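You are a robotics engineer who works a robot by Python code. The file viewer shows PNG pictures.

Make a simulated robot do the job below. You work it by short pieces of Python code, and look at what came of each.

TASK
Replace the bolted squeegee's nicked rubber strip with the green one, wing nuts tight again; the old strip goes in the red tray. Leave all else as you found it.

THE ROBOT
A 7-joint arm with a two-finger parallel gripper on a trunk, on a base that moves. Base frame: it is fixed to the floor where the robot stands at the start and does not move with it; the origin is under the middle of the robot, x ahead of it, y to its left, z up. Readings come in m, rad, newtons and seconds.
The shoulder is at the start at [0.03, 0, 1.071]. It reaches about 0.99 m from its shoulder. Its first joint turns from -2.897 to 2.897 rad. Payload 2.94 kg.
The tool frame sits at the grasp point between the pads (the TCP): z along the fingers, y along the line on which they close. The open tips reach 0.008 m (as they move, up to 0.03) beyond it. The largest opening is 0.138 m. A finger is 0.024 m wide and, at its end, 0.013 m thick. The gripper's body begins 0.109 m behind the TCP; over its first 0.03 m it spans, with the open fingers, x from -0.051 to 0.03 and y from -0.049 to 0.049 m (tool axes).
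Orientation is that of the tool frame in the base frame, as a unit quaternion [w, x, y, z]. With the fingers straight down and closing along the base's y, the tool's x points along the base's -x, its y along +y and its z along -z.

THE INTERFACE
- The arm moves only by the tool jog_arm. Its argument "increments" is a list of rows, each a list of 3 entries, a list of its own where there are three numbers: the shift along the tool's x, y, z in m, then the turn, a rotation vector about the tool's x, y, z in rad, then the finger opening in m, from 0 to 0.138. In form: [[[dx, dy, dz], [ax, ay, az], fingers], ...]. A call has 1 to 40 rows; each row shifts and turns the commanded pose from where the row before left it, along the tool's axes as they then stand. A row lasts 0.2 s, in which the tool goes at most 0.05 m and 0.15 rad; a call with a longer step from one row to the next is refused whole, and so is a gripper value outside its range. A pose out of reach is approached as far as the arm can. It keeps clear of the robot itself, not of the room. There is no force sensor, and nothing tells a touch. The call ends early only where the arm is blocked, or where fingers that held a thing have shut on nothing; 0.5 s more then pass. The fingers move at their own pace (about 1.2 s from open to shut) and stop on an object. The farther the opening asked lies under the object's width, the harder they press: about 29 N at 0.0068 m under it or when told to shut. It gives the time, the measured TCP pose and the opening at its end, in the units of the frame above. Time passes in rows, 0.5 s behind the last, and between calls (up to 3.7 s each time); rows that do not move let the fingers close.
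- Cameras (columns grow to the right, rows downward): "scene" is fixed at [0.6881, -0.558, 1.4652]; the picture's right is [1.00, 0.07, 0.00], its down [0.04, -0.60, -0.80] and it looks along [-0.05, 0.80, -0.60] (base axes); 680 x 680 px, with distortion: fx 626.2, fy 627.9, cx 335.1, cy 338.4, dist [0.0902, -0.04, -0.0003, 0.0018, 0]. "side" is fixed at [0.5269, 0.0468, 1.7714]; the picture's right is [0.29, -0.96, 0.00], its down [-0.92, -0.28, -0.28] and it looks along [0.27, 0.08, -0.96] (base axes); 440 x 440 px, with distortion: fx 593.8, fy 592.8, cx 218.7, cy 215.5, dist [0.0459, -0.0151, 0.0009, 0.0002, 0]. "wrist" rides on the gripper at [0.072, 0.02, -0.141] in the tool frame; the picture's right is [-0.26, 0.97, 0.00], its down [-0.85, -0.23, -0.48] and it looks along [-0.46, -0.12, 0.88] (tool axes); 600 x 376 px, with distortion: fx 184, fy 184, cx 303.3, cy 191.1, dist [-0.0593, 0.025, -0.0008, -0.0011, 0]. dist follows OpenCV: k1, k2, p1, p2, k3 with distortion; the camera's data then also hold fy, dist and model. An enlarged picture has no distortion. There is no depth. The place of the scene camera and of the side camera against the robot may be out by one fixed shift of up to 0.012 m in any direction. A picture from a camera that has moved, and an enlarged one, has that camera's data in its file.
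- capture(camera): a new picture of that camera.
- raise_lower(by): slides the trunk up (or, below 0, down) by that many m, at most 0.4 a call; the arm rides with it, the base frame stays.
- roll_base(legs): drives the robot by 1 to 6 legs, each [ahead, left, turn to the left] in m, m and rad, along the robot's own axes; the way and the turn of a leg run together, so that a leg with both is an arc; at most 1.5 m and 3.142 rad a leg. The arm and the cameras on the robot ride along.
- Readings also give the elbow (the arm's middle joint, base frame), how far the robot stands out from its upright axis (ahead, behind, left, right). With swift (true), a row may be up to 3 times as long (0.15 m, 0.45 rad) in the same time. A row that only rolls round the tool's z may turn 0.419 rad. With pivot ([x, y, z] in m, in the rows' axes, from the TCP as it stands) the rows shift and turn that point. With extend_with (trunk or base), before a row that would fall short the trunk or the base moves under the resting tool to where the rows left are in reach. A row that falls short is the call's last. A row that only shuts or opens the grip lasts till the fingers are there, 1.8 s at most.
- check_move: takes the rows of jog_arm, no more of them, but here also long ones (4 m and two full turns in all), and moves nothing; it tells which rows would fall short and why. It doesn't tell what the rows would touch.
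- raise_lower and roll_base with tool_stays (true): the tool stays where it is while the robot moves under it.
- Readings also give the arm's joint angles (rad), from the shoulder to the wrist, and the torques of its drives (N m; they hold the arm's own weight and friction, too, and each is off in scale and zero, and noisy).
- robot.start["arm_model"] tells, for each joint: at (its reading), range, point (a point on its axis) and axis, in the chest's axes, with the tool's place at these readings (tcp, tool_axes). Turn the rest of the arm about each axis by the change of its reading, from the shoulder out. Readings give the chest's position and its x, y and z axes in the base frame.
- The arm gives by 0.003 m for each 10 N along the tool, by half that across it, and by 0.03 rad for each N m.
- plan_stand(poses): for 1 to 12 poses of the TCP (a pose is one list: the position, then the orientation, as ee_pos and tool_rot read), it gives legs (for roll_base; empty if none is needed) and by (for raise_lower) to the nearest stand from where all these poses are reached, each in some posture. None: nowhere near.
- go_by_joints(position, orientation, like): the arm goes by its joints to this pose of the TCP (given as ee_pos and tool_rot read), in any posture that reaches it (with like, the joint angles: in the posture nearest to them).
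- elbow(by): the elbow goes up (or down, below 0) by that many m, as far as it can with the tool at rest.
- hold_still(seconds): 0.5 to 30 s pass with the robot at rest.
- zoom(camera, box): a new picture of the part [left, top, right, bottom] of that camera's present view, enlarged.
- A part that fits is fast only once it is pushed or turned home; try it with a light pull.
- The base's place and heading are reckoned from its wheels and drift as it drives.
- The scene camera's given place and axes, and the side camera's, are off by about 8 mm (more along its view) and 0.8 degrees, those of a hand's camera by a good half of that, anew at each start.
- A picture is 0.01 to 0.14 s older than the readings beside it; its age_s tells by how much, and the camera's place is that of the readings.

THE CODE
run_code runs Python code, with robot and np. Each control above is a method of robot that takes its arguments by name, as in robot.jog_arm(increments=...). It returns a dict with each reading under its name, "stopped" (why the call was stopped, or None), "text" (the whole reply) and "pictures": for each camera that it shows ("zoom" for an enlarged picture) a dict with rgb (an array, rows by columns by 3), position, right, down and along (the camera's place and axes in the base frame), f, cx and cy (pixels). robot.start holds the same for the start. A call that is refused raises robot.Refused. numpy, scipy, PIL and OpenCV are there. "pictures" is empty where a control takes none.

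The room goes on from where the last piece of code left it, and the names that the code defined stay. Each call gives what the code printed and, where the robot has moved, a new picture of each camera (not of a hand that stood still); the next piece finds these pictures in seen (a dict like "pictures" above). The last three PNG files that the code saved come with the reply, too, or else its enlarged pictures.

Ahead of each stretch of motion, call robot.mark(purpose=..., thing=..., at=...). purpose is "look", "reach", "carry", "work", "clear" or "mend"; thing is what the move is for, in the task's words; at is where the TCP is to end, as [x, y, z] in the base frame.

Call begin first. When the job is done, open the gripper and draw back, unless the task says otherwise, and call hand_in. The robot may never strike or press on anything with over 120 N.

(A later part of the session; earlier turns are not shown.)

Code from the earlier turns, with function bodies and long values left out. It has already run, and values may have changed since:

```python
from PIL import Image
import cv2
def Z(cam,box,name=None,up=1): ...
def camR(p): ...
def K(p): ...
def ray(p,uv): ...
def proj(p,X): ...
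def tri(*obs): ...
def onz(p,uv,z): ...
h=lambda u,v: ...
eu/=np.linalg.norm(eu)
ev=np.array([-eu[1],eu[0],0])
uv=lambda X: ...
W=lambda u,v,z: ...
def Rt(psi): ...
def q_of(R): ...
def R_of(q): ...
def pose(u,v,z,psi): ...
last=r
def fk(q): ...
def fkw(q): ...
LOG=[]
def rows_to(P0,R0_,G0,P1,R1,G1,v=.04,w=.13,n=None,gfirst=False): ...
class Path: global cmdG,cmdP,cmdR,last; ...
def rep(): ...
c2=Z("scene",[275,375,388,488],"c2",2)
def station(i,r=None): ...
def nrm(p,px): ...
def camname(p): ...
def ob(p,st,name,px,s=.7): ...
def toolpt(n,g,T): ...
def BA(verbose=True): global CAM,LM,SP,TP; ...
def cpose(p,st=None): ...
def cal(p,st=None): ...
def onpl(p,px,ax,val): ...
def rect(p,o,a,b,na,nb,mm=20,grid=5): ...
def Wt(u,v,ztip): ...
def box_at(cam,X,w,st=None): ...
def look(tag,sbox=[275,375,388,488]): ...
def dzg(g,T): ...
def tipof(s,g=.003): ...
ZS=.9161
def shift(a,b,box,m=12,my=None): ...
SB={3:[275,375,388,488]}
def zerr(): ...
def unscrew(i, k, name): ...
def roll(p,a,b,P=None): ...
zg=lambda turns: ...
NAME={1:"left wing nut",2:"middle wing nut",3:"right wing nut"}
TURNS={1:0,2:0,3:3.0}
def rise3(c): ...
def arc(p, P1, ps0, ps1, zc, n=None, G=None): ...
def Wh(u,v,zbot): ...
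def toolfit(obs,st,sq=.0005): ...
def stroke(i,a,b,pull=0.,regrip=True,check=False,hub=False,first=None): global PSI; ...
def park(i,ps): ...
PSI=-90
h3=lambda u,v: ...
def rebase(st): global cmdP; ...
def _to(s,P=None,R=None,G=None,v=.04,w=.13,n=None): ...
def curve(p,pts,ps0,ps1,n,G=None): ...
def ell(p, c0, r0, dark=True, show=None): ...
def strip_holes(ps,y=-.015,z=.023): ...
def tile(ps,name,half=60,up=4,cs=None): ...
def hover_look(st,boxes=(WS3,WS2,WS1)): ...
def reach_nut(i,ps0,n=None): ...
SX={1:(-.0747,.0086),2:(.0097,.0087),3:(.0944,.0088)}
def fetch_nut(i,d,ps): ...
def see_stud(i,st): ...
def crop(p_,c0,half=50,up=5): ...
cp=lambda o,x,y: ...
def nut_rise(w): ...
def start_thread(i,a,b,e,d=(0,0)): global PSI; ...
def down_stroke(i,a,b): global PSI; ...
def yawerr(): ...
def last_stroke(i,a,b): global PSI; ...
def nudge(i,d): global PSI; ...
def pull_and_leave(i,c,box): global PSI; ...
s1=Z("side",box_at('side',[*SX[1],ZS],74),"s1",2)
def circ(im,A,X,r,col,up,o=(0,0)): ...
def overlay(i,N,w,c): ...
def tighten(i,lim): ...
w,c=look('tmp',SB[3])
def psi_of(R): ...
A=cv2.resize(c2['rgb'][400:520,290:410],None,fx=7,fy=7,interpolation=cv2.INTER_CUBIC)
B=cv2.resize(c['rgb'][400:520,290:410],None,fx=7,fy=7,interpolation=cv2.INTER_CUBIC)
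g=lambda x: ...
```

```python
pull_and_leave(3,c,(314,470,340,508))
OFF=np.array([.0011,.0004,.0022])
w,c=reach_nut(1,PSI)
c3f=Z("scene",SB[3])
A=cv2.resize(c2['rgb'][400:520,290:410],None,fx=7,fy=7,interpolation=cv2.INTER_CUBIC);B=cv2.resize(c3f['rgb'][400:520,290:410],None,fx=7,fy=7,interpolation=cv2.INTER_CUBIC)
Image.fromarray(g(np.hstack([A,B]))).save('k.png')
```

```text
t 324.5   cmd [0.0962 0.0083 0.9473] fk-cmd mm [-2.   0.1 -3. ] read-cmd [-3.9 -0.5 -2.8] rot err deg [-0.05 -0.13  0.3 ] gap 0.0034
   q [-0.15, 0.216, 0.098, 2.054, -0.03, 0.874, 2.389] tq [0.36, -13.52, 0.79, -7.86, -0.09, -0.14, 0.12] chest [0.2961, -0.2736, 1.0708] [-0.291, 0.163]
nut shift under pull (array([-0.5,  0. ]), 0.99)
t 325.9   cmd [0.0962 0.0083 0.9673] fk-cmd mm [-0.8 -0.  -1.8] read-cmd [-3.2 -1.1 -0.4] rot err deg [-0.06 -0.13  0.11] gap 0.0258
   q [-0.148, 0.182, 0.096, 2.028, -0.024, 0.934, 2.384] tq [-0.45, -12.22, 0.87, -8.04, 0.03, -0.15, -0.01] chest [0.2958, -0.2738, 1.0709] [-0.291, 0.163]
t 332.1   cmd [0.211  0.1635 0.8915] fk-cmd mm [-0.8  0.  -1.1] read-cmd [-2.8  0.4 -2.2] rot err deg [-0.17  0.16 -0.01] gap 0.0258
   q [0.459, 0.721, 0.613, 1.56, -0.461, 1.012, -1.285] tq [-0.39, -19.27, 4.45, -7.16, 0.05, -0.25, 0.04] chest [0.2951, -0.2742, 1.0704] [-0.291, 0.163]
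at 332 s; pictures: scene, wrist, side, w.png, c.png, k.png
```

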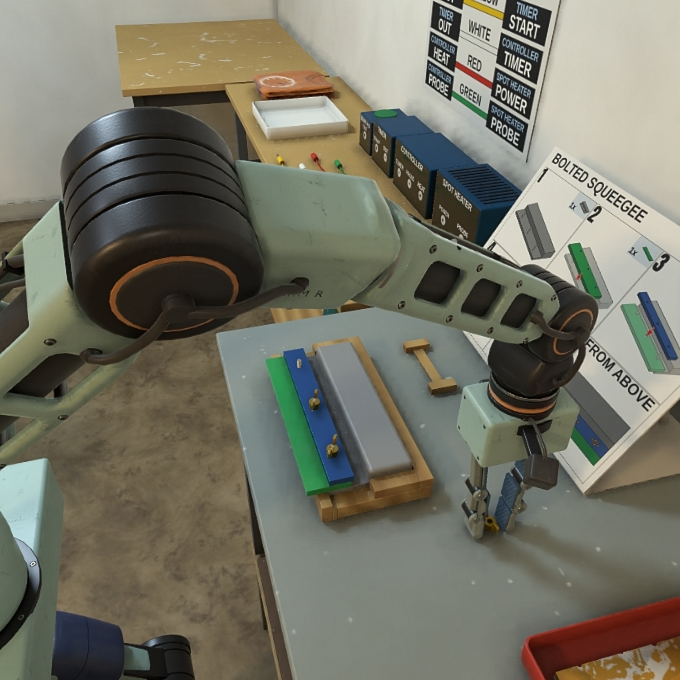

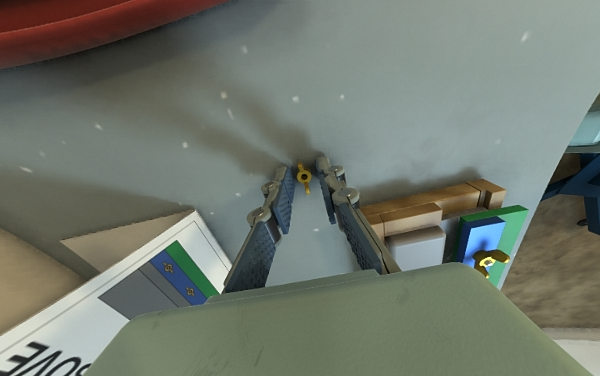

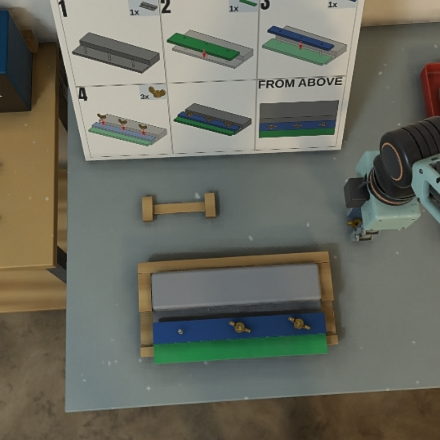

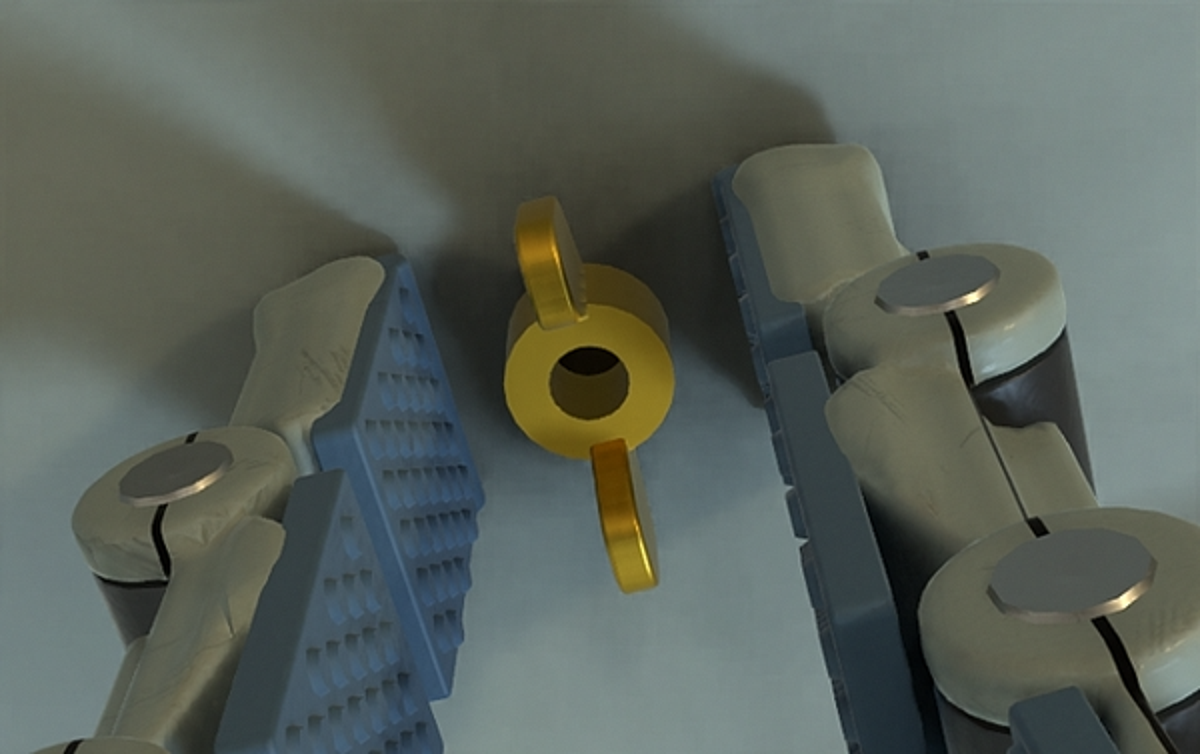

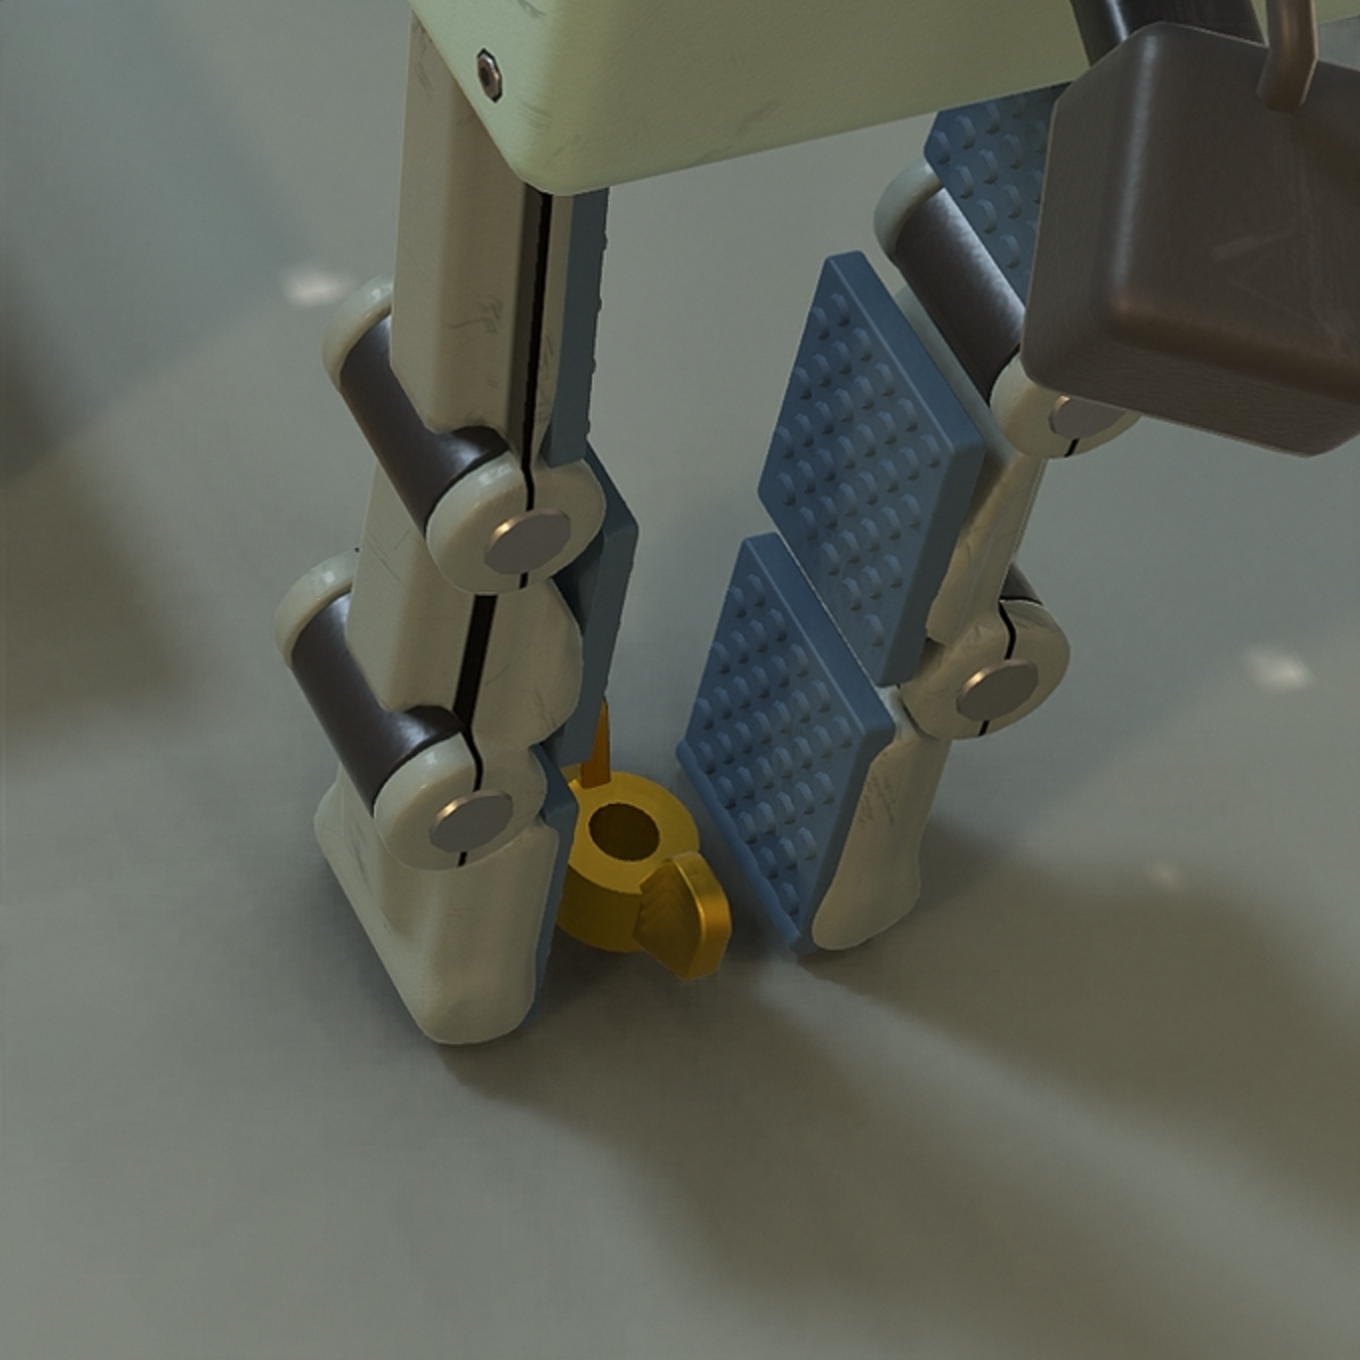

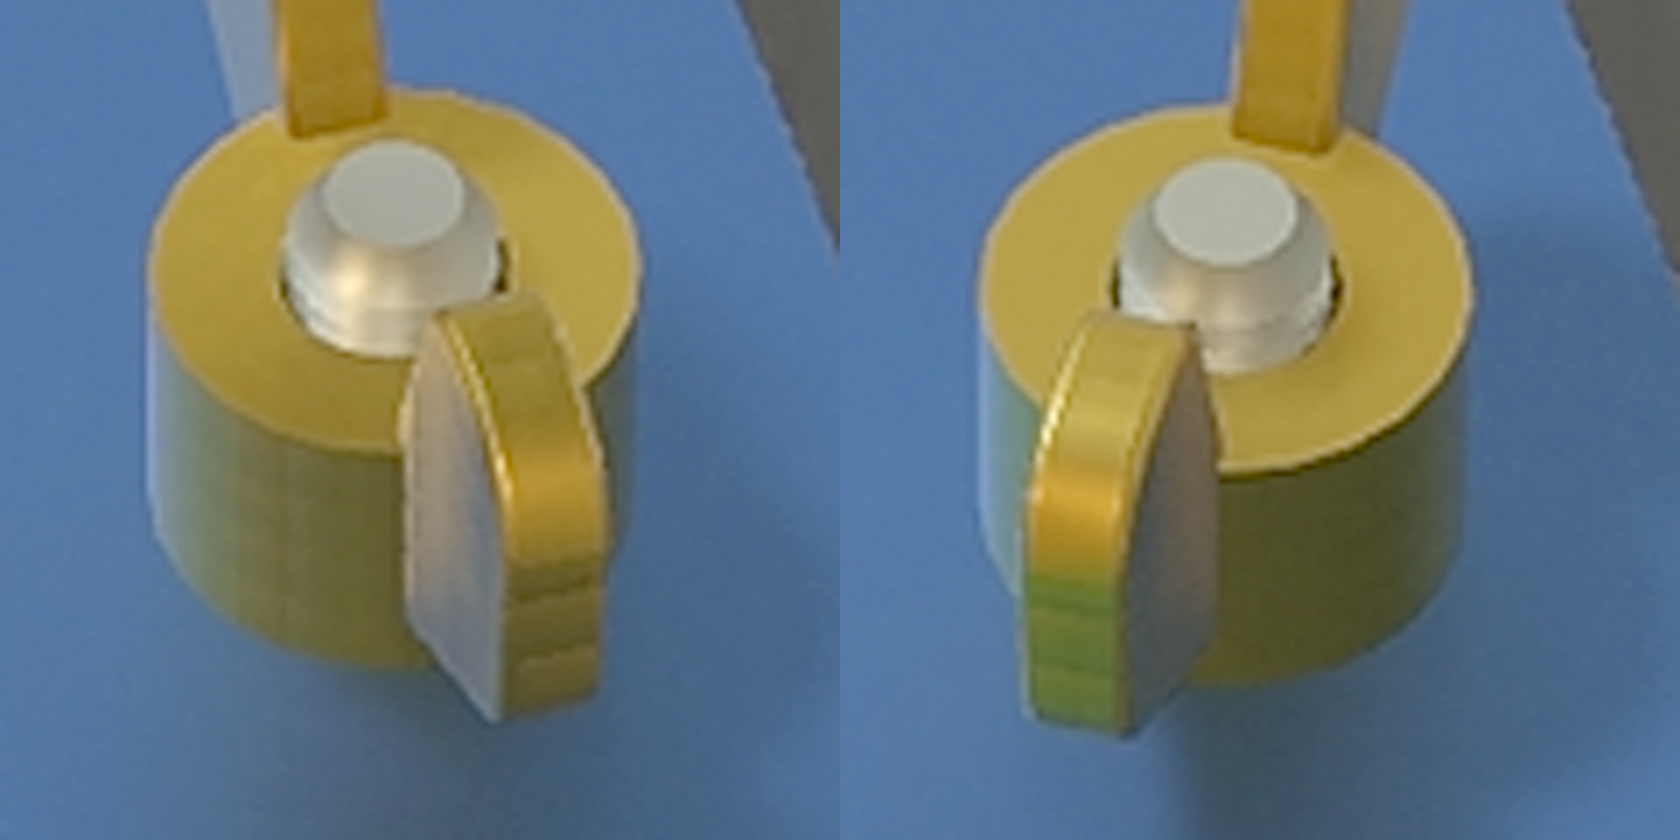

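```python
b1=box_at('side',[-.0747,.0086,ZS],74)
s1b=Z("side",b1,"s1",2)
a=shift(s1['rgb'],s1b['rgb'],(200,198,244,242));print(a)
X1=onz(cal(s1b),np.array(h(437,435))+a[0],ZS);print(X1)
```

```text
(array([1.5, 3. ]), 0.98)
[-0.0743  0.0083  0.9161]
at 332 s; pictures: s1.png
```

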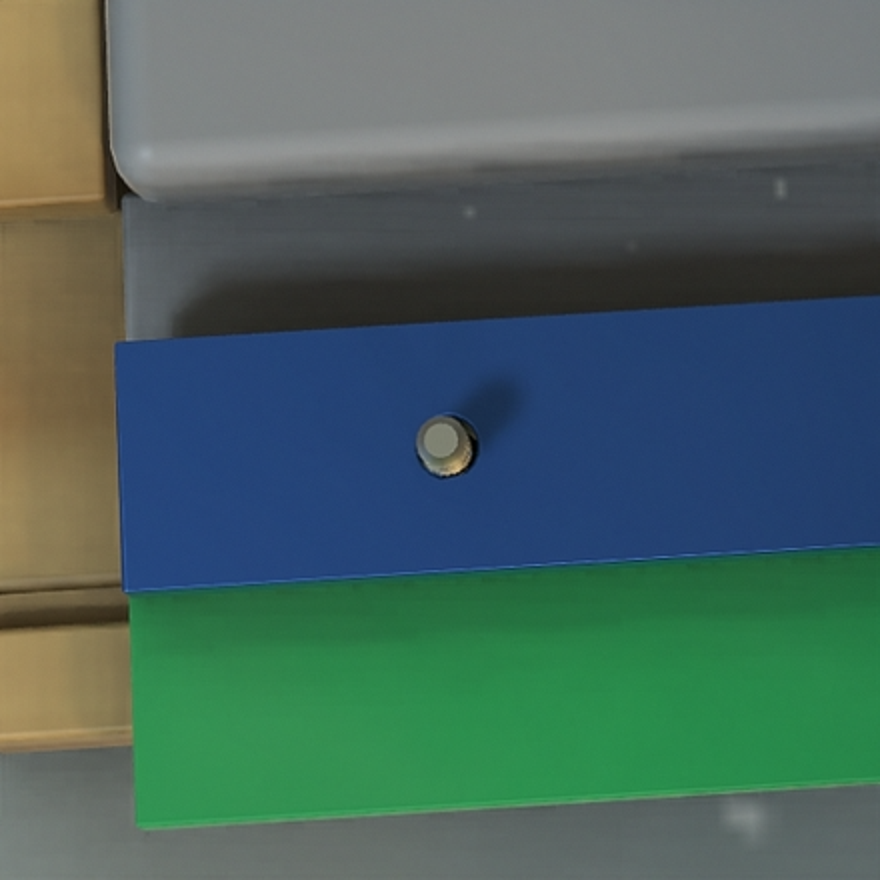

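```python
SX[1]=(-.0743,.0083);LM['stud1']=np.array([*SX[1],ZS])
OFF=np.array([.0002,-.0001,.0008])
w,c=fetch_nut(1,(.0001,.0003,-.0004),106)
print(zerr())
```

```text
t 333.2   cmd [0.2111 0.1638 0.8911] fk-cmd mm [-0.9 -0.3 -0.7] read-cmd [-3.1 -0.1 -1.9] rot err deg [-0.17  0.16 -0.01] gap 0.014
   q [0.459, 0.721, 0.613, 1.56, -0.461, 1.012, -1.285] tq [-0.48, -18.65, 4.32, -7.35, -0.02, -0.16, 0.0] chest [0.295, -0.2742, 1.0704] [-0.291, 0.163]
t 337.7   cmd [-0.0741  0.0082  0.9514] fk-cmd mm [-1.9  0.5 -0.9] read-cmd [-5.1 -1.5 -1.2] rot err deg [ 0.11  0.07 -0.04] gap 0.014
   q [0.04, 0.49, 0.817, 1.806, -0.414, 1.023, -0.911] tq [-0.36, -14.57, 3.97, -7.29, -0.04, -0.27, -0.01] chest [0.2947, -0.2745, 1.0707] [-0.291, 0.163]
-0.8877127907915838
at 338 s; pictures: scene, wrist, side, w.png, c.png
```

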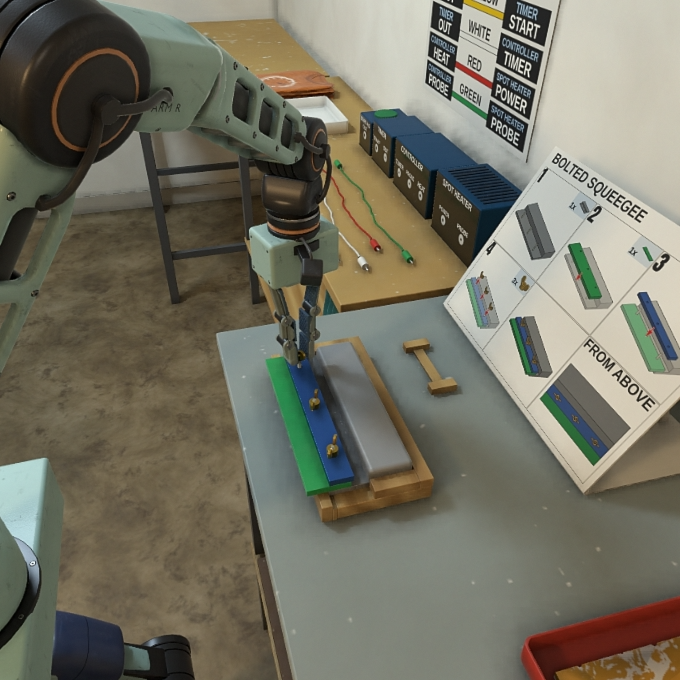

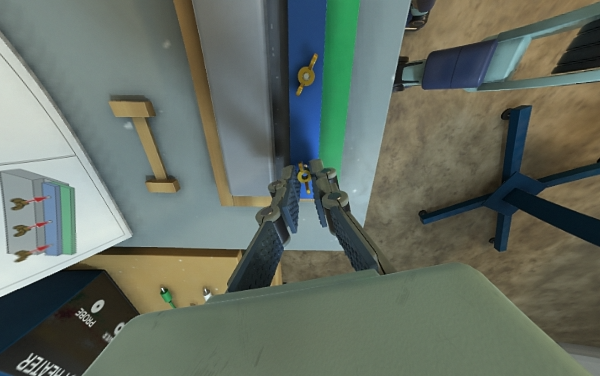

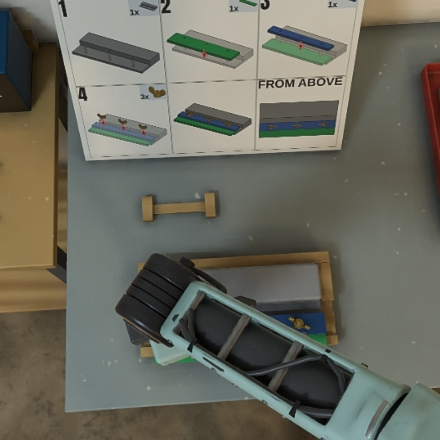

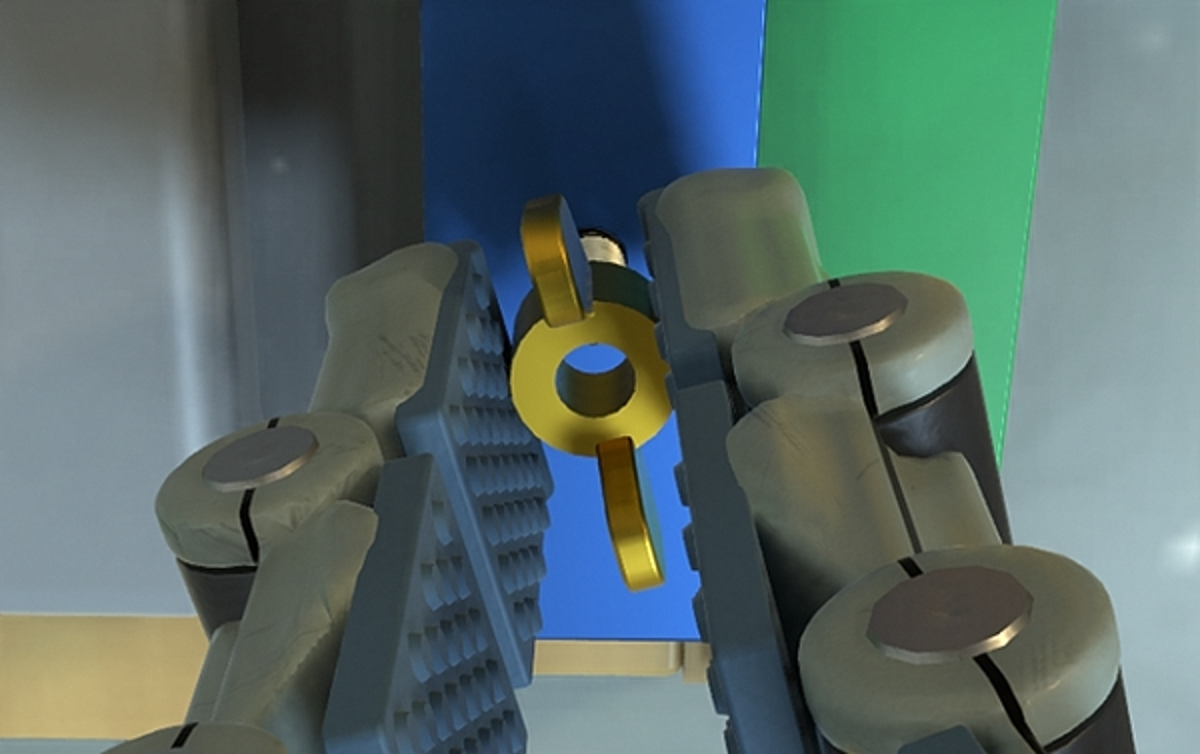

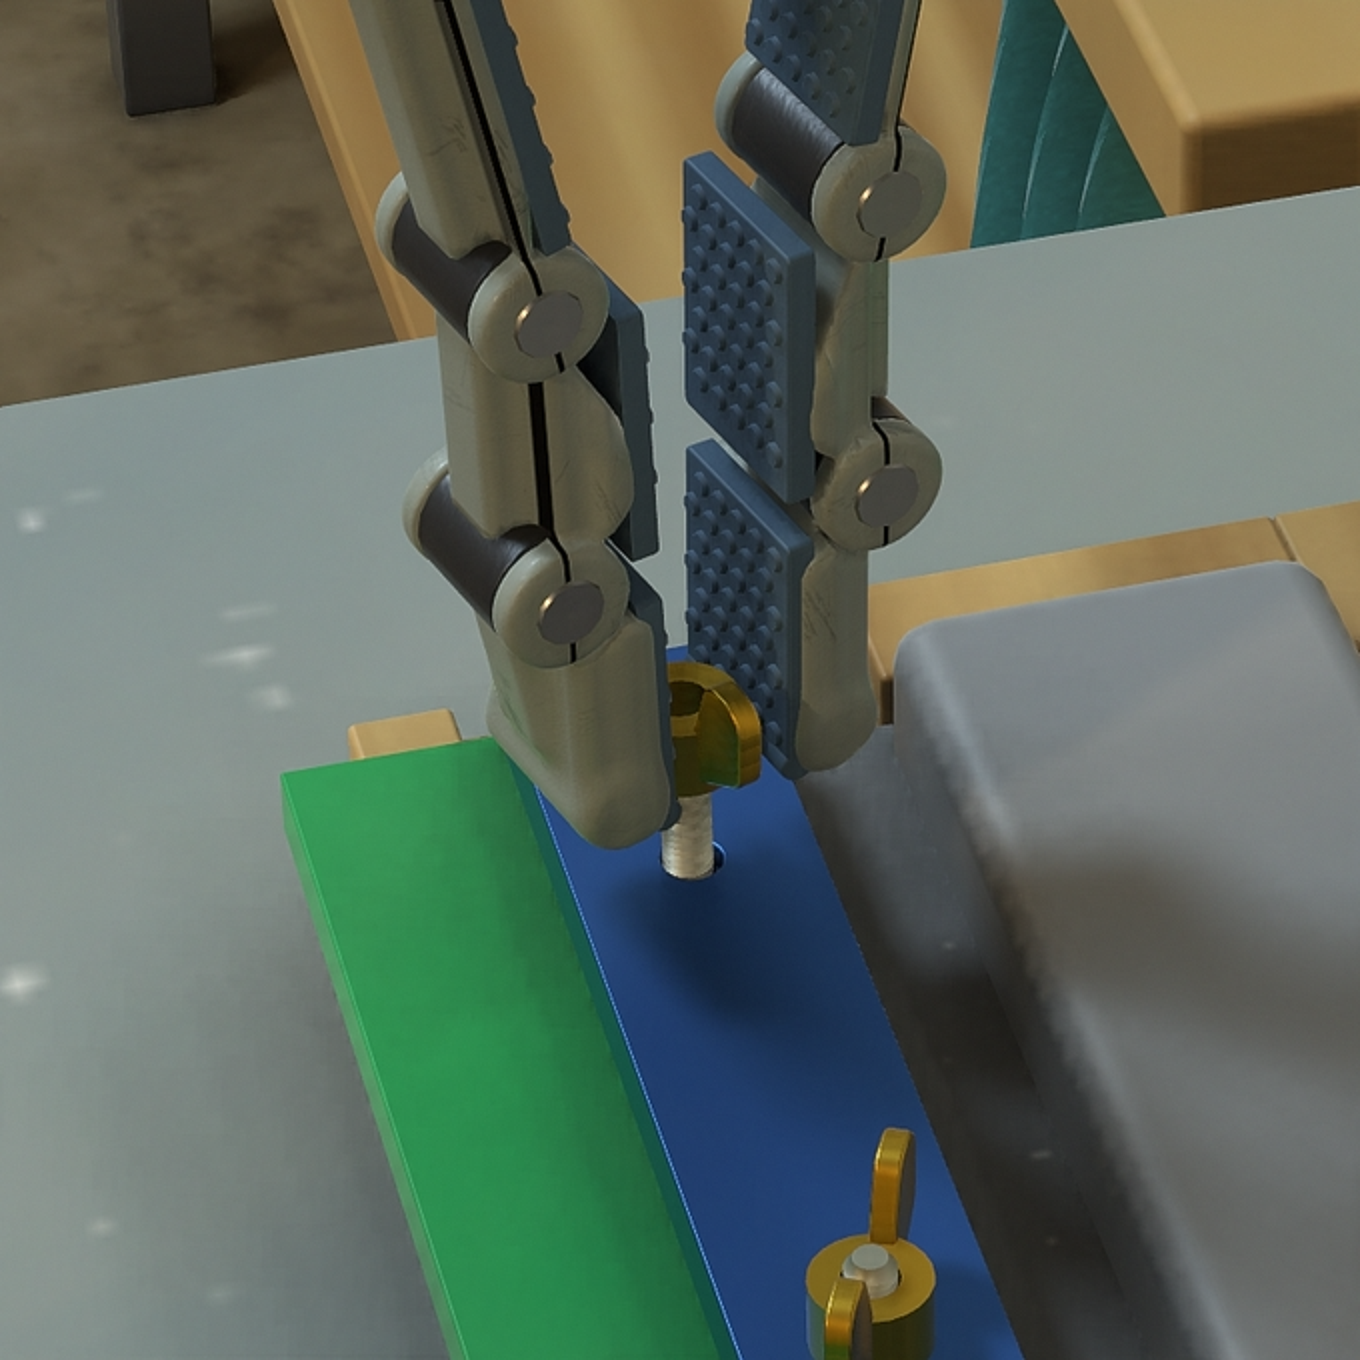

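```python
toolfit([(c,('A',1,1),h(572,611)),(c,('A',1,-1),h(887,495)),(c,('B',1,1),h(551,322)),(c,('B',1,-1),h(890,204))],'tmp')
N=tri((cal(c),h(686,701)),(cal(w,'tmp'),h(595,380)));print('nut',N,SX[1])
zn=SP['tmp'][0][2]-.022
print(zn,onz(cal(c),h(686,701),zn),onz(cal(w,'tmp'),h(595,380),zn))
overlay(1,N[0],w,c)
```

```text
cost 7.7 tcp [-0.0761  0.0086  0.9498] tcp-cmd mm [-2.0382  0.3949 -1.6579] tip-cmd [-2.0681  0.3775] squeegee shift [0. 0.] z axis [-0.0011 -0.0006 -1.    ]
nut (array([-0.0766,  0.0089,  0.9262]), [0.0004, 0.0004]) (-0.0743, 0.0083)
0.9277598514060611 [-0.0745  0.0089  0.9278] [-0.0761  0.0086  0.9278]
at 338 s; pictures: k.png
```

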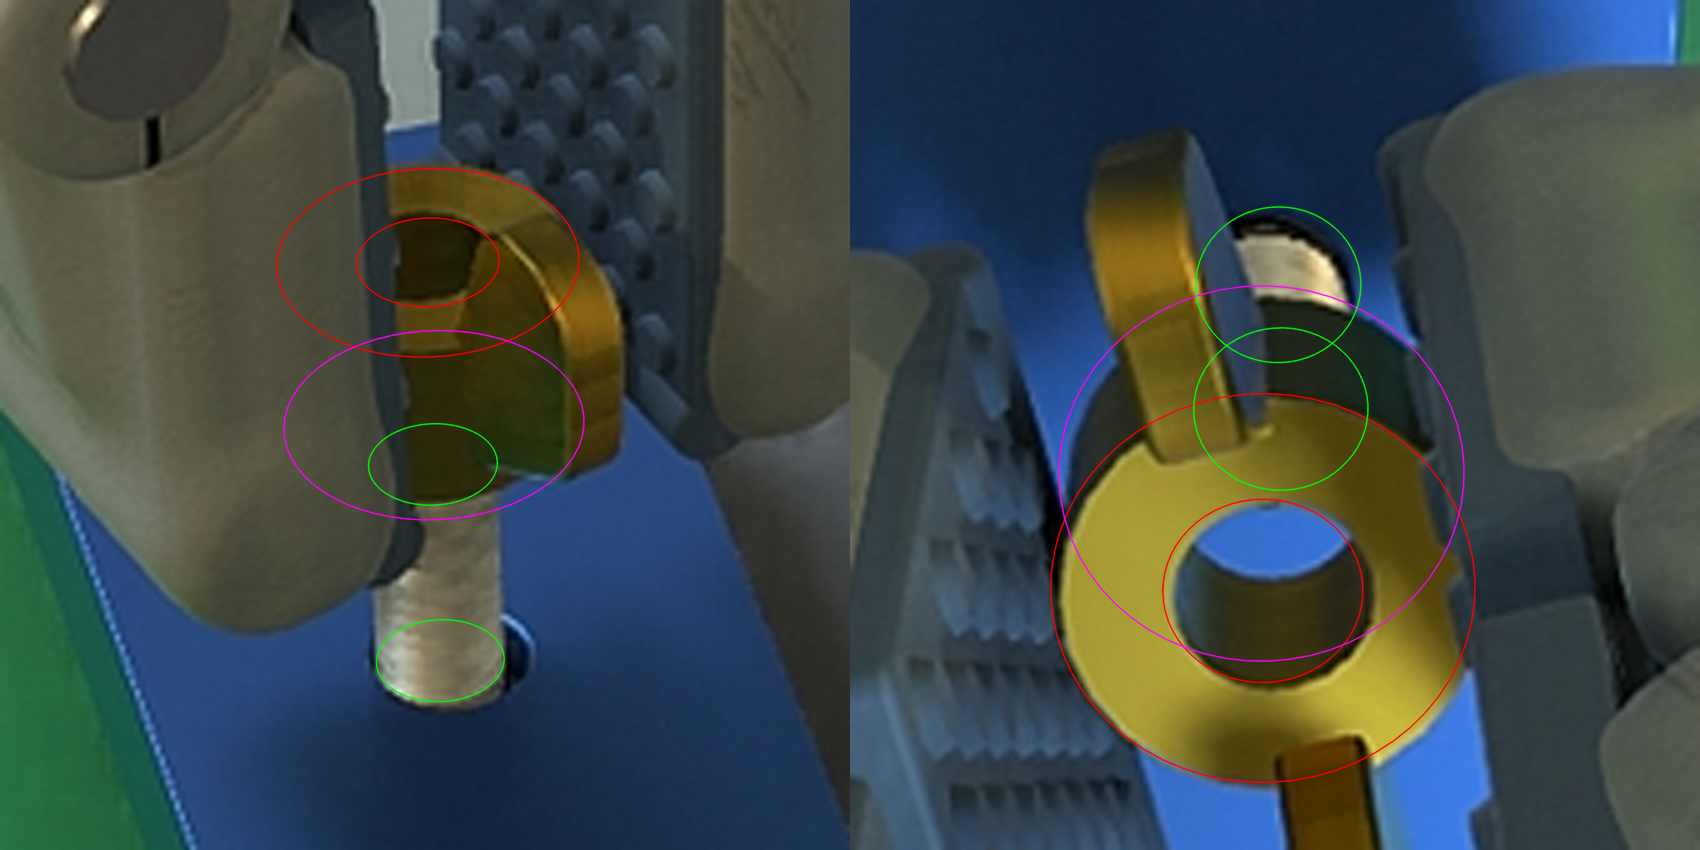

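```python
Path().by(.001,-.0004,-.0014,n=1).by(dz=-.004,n=4).by(dz=-.0062,n=4).go("work",NAME[1])
w,c=look('tmp',SB[1]);print(zerr())
p=Path();roll(p,106,-126);roll(p,-126,212);print(robot.check_move(increments=p.rows)['text'])
```

```text
t 339.7   cmd [-0.073   0.0078  0.9398] fk-cmd mm [-1.2  1.  -0.9] read-cmd [-4.6  0.3 -1.1] rot err deg [ 0.1   0.22 -0.1 ] gap 0.014
   q [0.037, 0.503, 0.806, 1.824, -0.426, 0.993, -0.904] tq [-0.29, -12.66, 2.87, -6.3, -0.23, 0.51, 0.04] chest [0.2946, -0.2744, 1.0708] [-0.291, 0.163]
-0.8585767599391669
every row is in reach
at 340 s; pictures: scene, wrist, side, w.png, c.png
```

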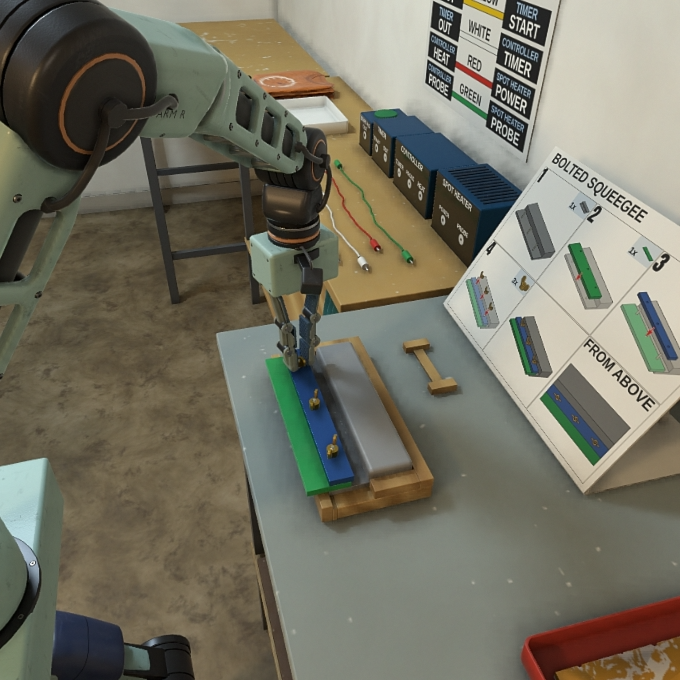

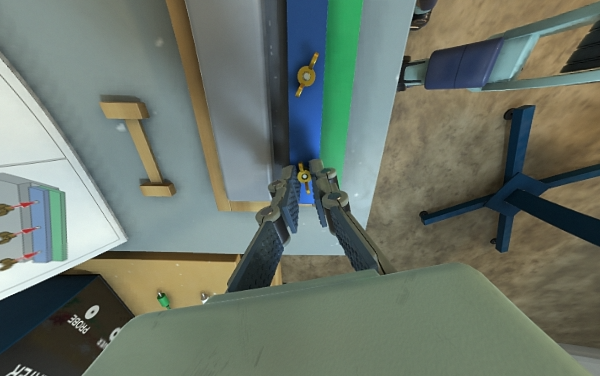

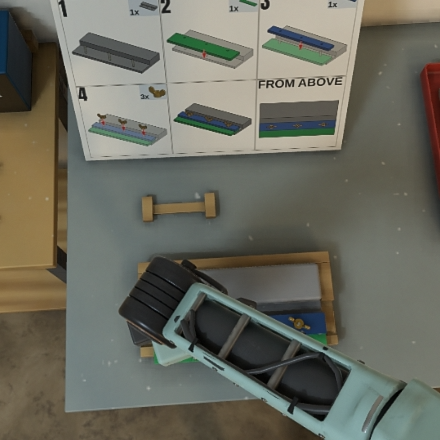

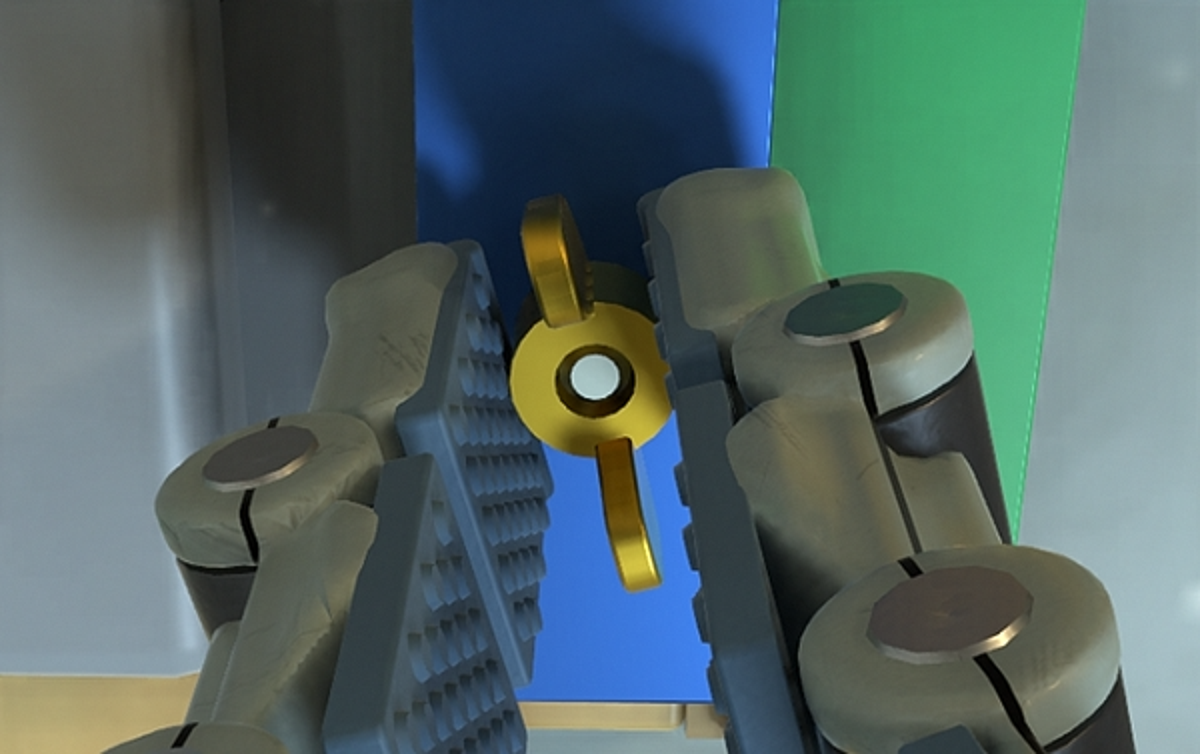

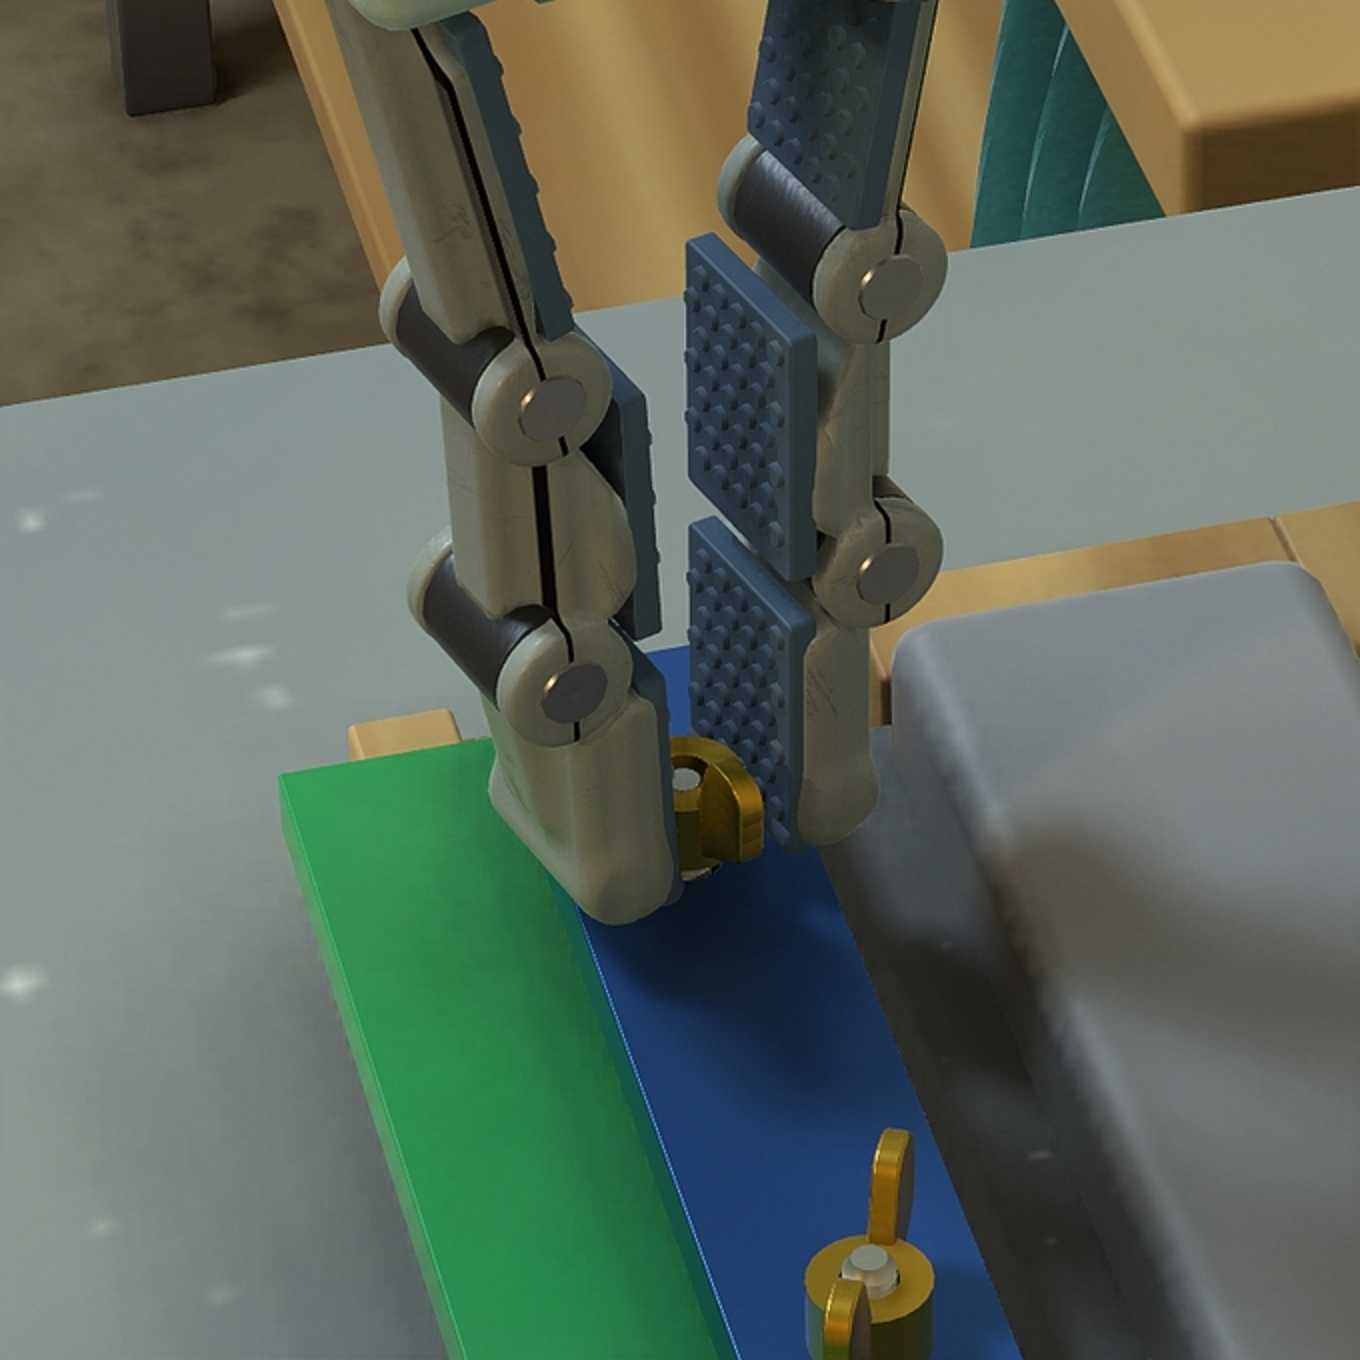

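```python
def start_thread(i,a,b,e,d=(0,0,0)):
    global PSI
    p=Path();e=np.array([e,0,0]);C=p.P+p.R@e+d[0]*eu+d[1]*ev+[0,0,d[2]]
    angs=[a-8,a-20]+list(np.linspace(a-20,b,int(np.ceil((a-20-b)/21))+1)[1:])
    for x in angs: p.to(C-Rt(x)@e+[0,0,(x-a)/360*.001],Rt(x),n=1)
    p.go("work",NAME[i]);PSI=b;TURNS[i]=4-(a-b)/360;return uv(C)
cA=c;wA=w
print(start_thread(1,106,-126,e=0.0001,d=(-.0004,.0002,-.0004)))
w,c=look('tmp',SB[1]);print(zerr(),TURNS)
```

```text
t 342.7   cmd [-0.0732  0.0079  0.9388] fk-cmd mm [-2.   0.8  0.4] read-cmd [-5.1 -1.  -0.7] rot err deg [0.02 0.07 0.19] gap 0.014
   q [-0.634, 0.387, -0.049, 1.819, 0.024, 0.935, 2.77] tq [0.21, -13.43, -0.25, -5.96, -0.45, 0.32, 0.07] chest [0.2955, -0.2744, 1.0703] [-0.291, 0.163]
[-0.0733  0.008   0.9394]
0.4250588436192082 {1: 3.3555555555555556, 2: -0.10833333333333257, 3: -0.11944444444444446}
at 343 s; pictures: scene, wrist, side, w.png, c.png
```

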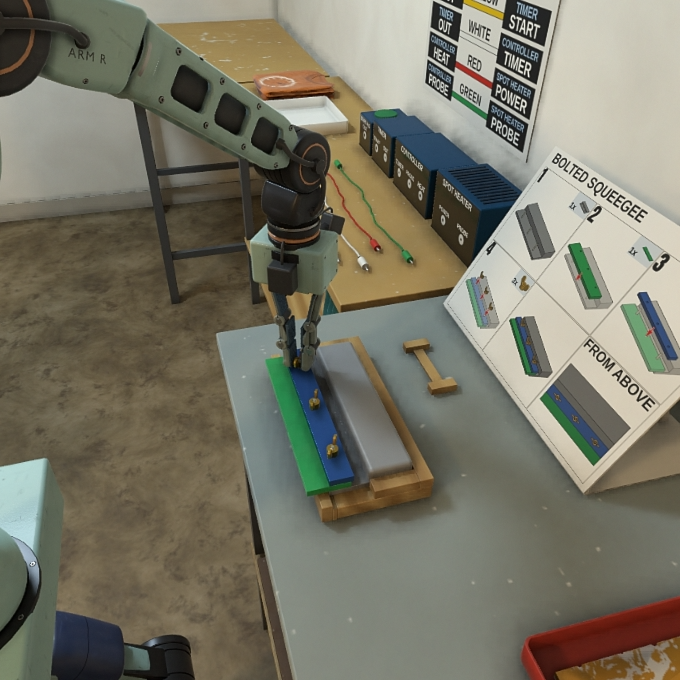

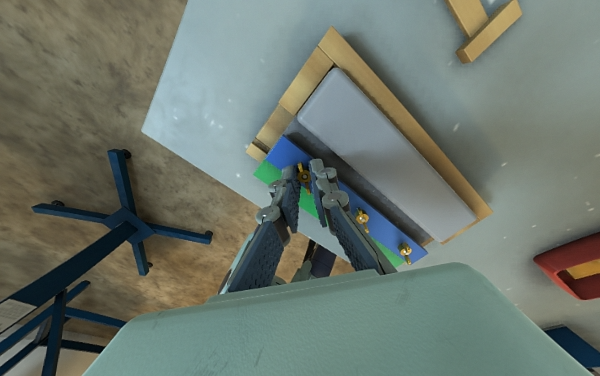

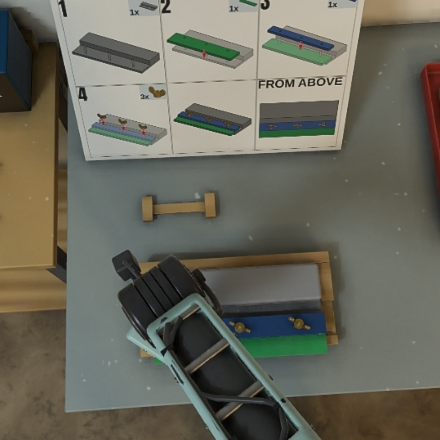

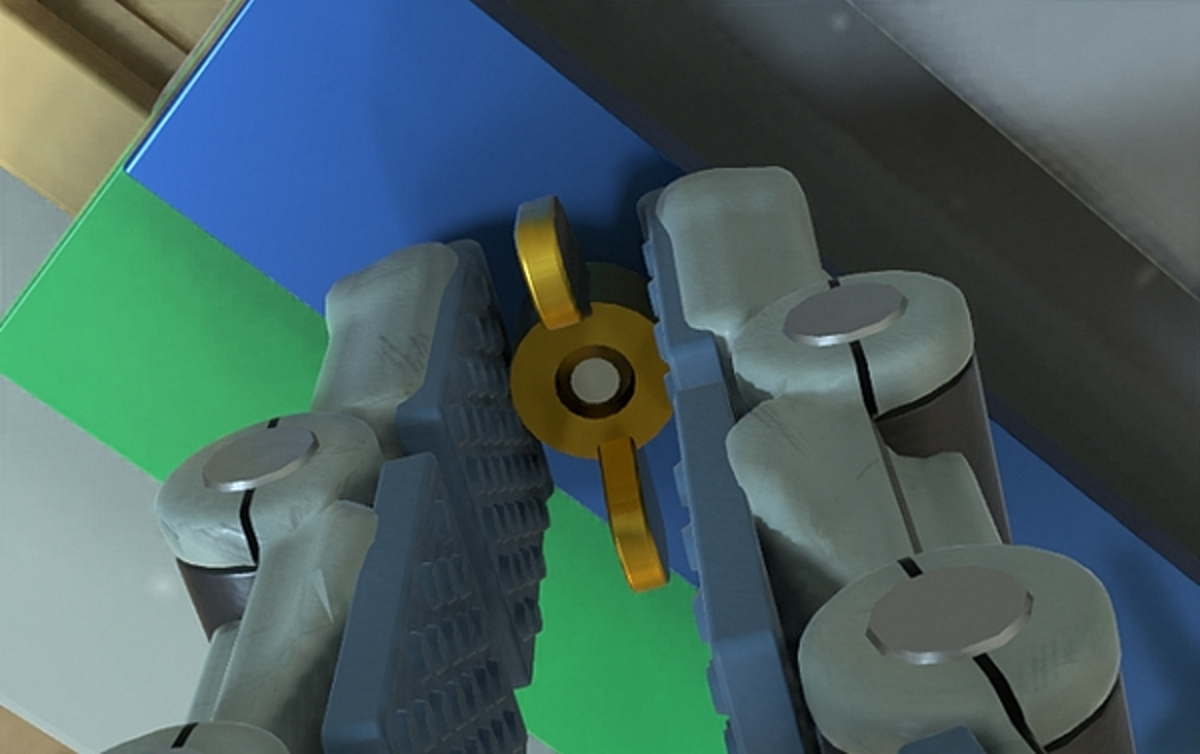

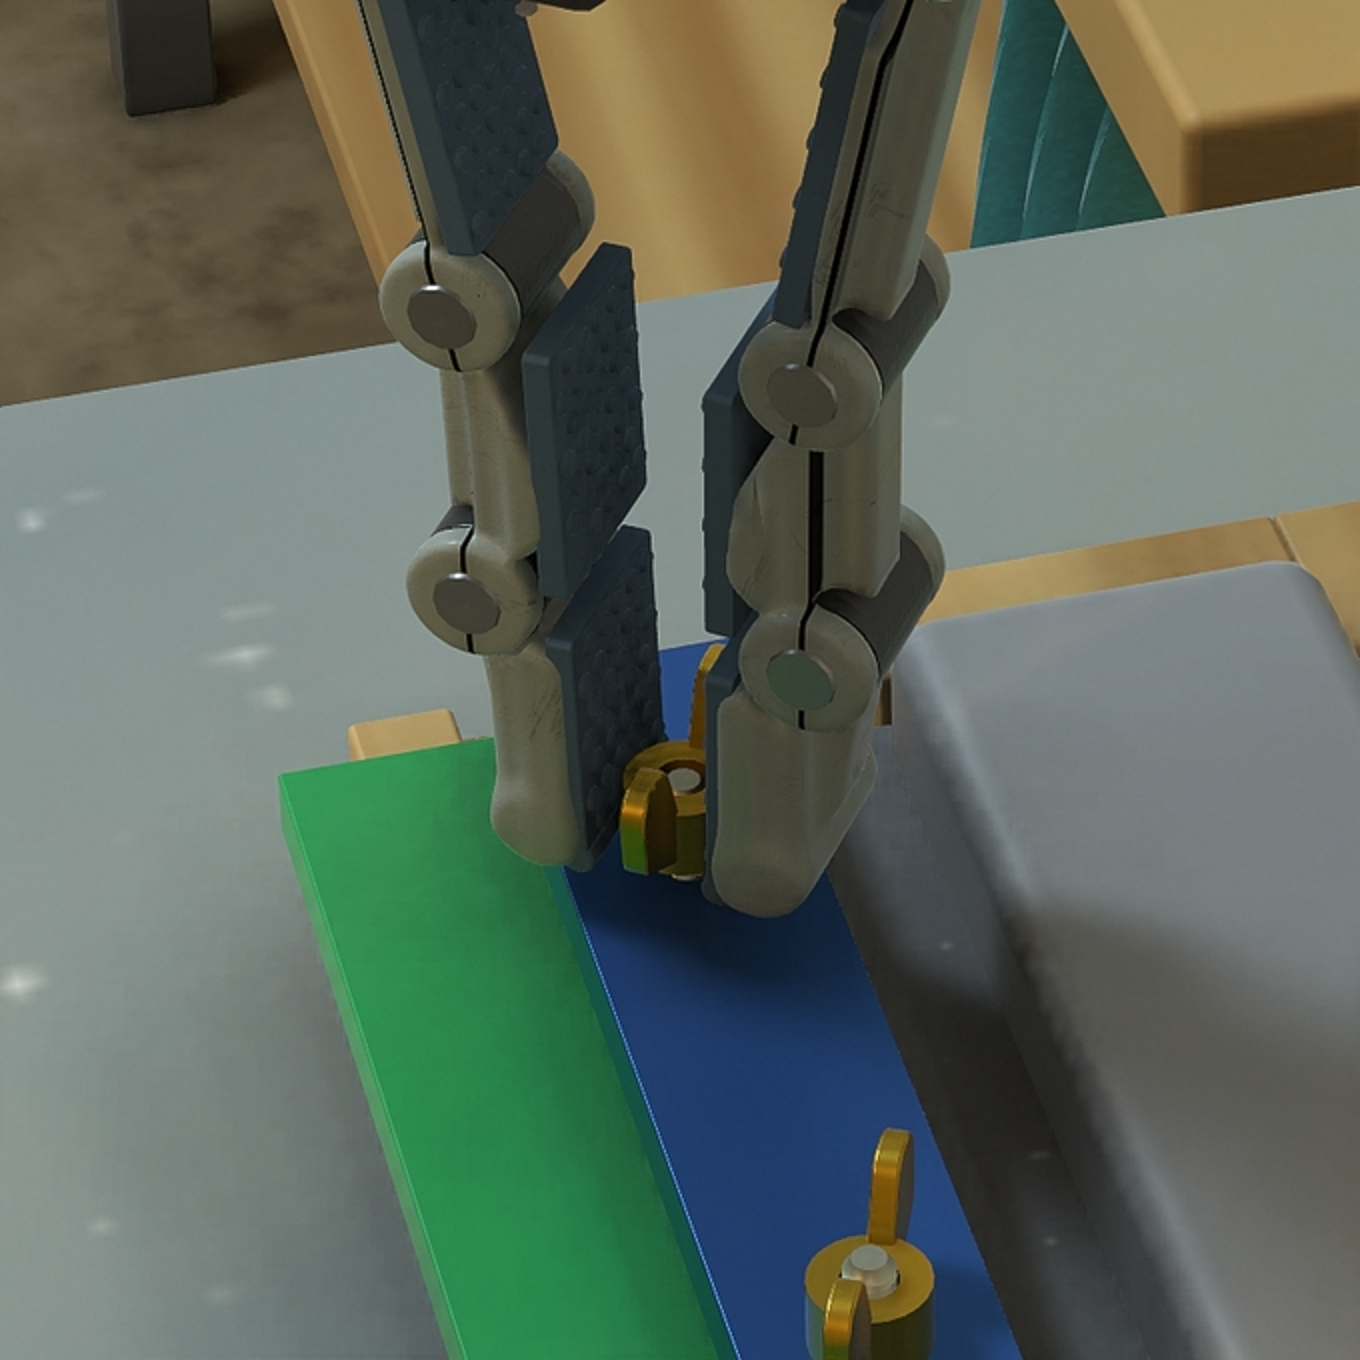

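```python
OFF=np.array([.0008,-.0003,.0011])
c0_=c
down_stroke(1,212,-126)
w,c=look('tmp',SB[1]);print(zerr(),TURNS,shift(c0_['rgb'],c['rgb'],(309,405,326,440)))
```

```text
t 351.0   cmd [-0.0735  0.008   0.9459] fk-cmd mm [-1.9 -0.1 -0. ] read-cmd [-3.9 -1.3 -0. ] rot err deg [-0.04  0.01 -0.  ] gap 0.0031
   q [-0.607, 0.377, -0.014, 1.812, 0.007, 0.953, 2.789] tq [-0.4, -14.36, 0.12, -6.48, -0.01, -0.11, 0.02] chest [0.2957, -0.2745, 1.0704] [-0.291, 0.163]
turns left 2.355555555555556
-0.014798362080292726 {1: 2.355555555555556, 2: -0.10833333333333257, 3: -0.11944444444444446} (array([-1.25,  2.25]), 0.83)
at 351 s; pictures: scene, wrist, side, w.png, c.png
```

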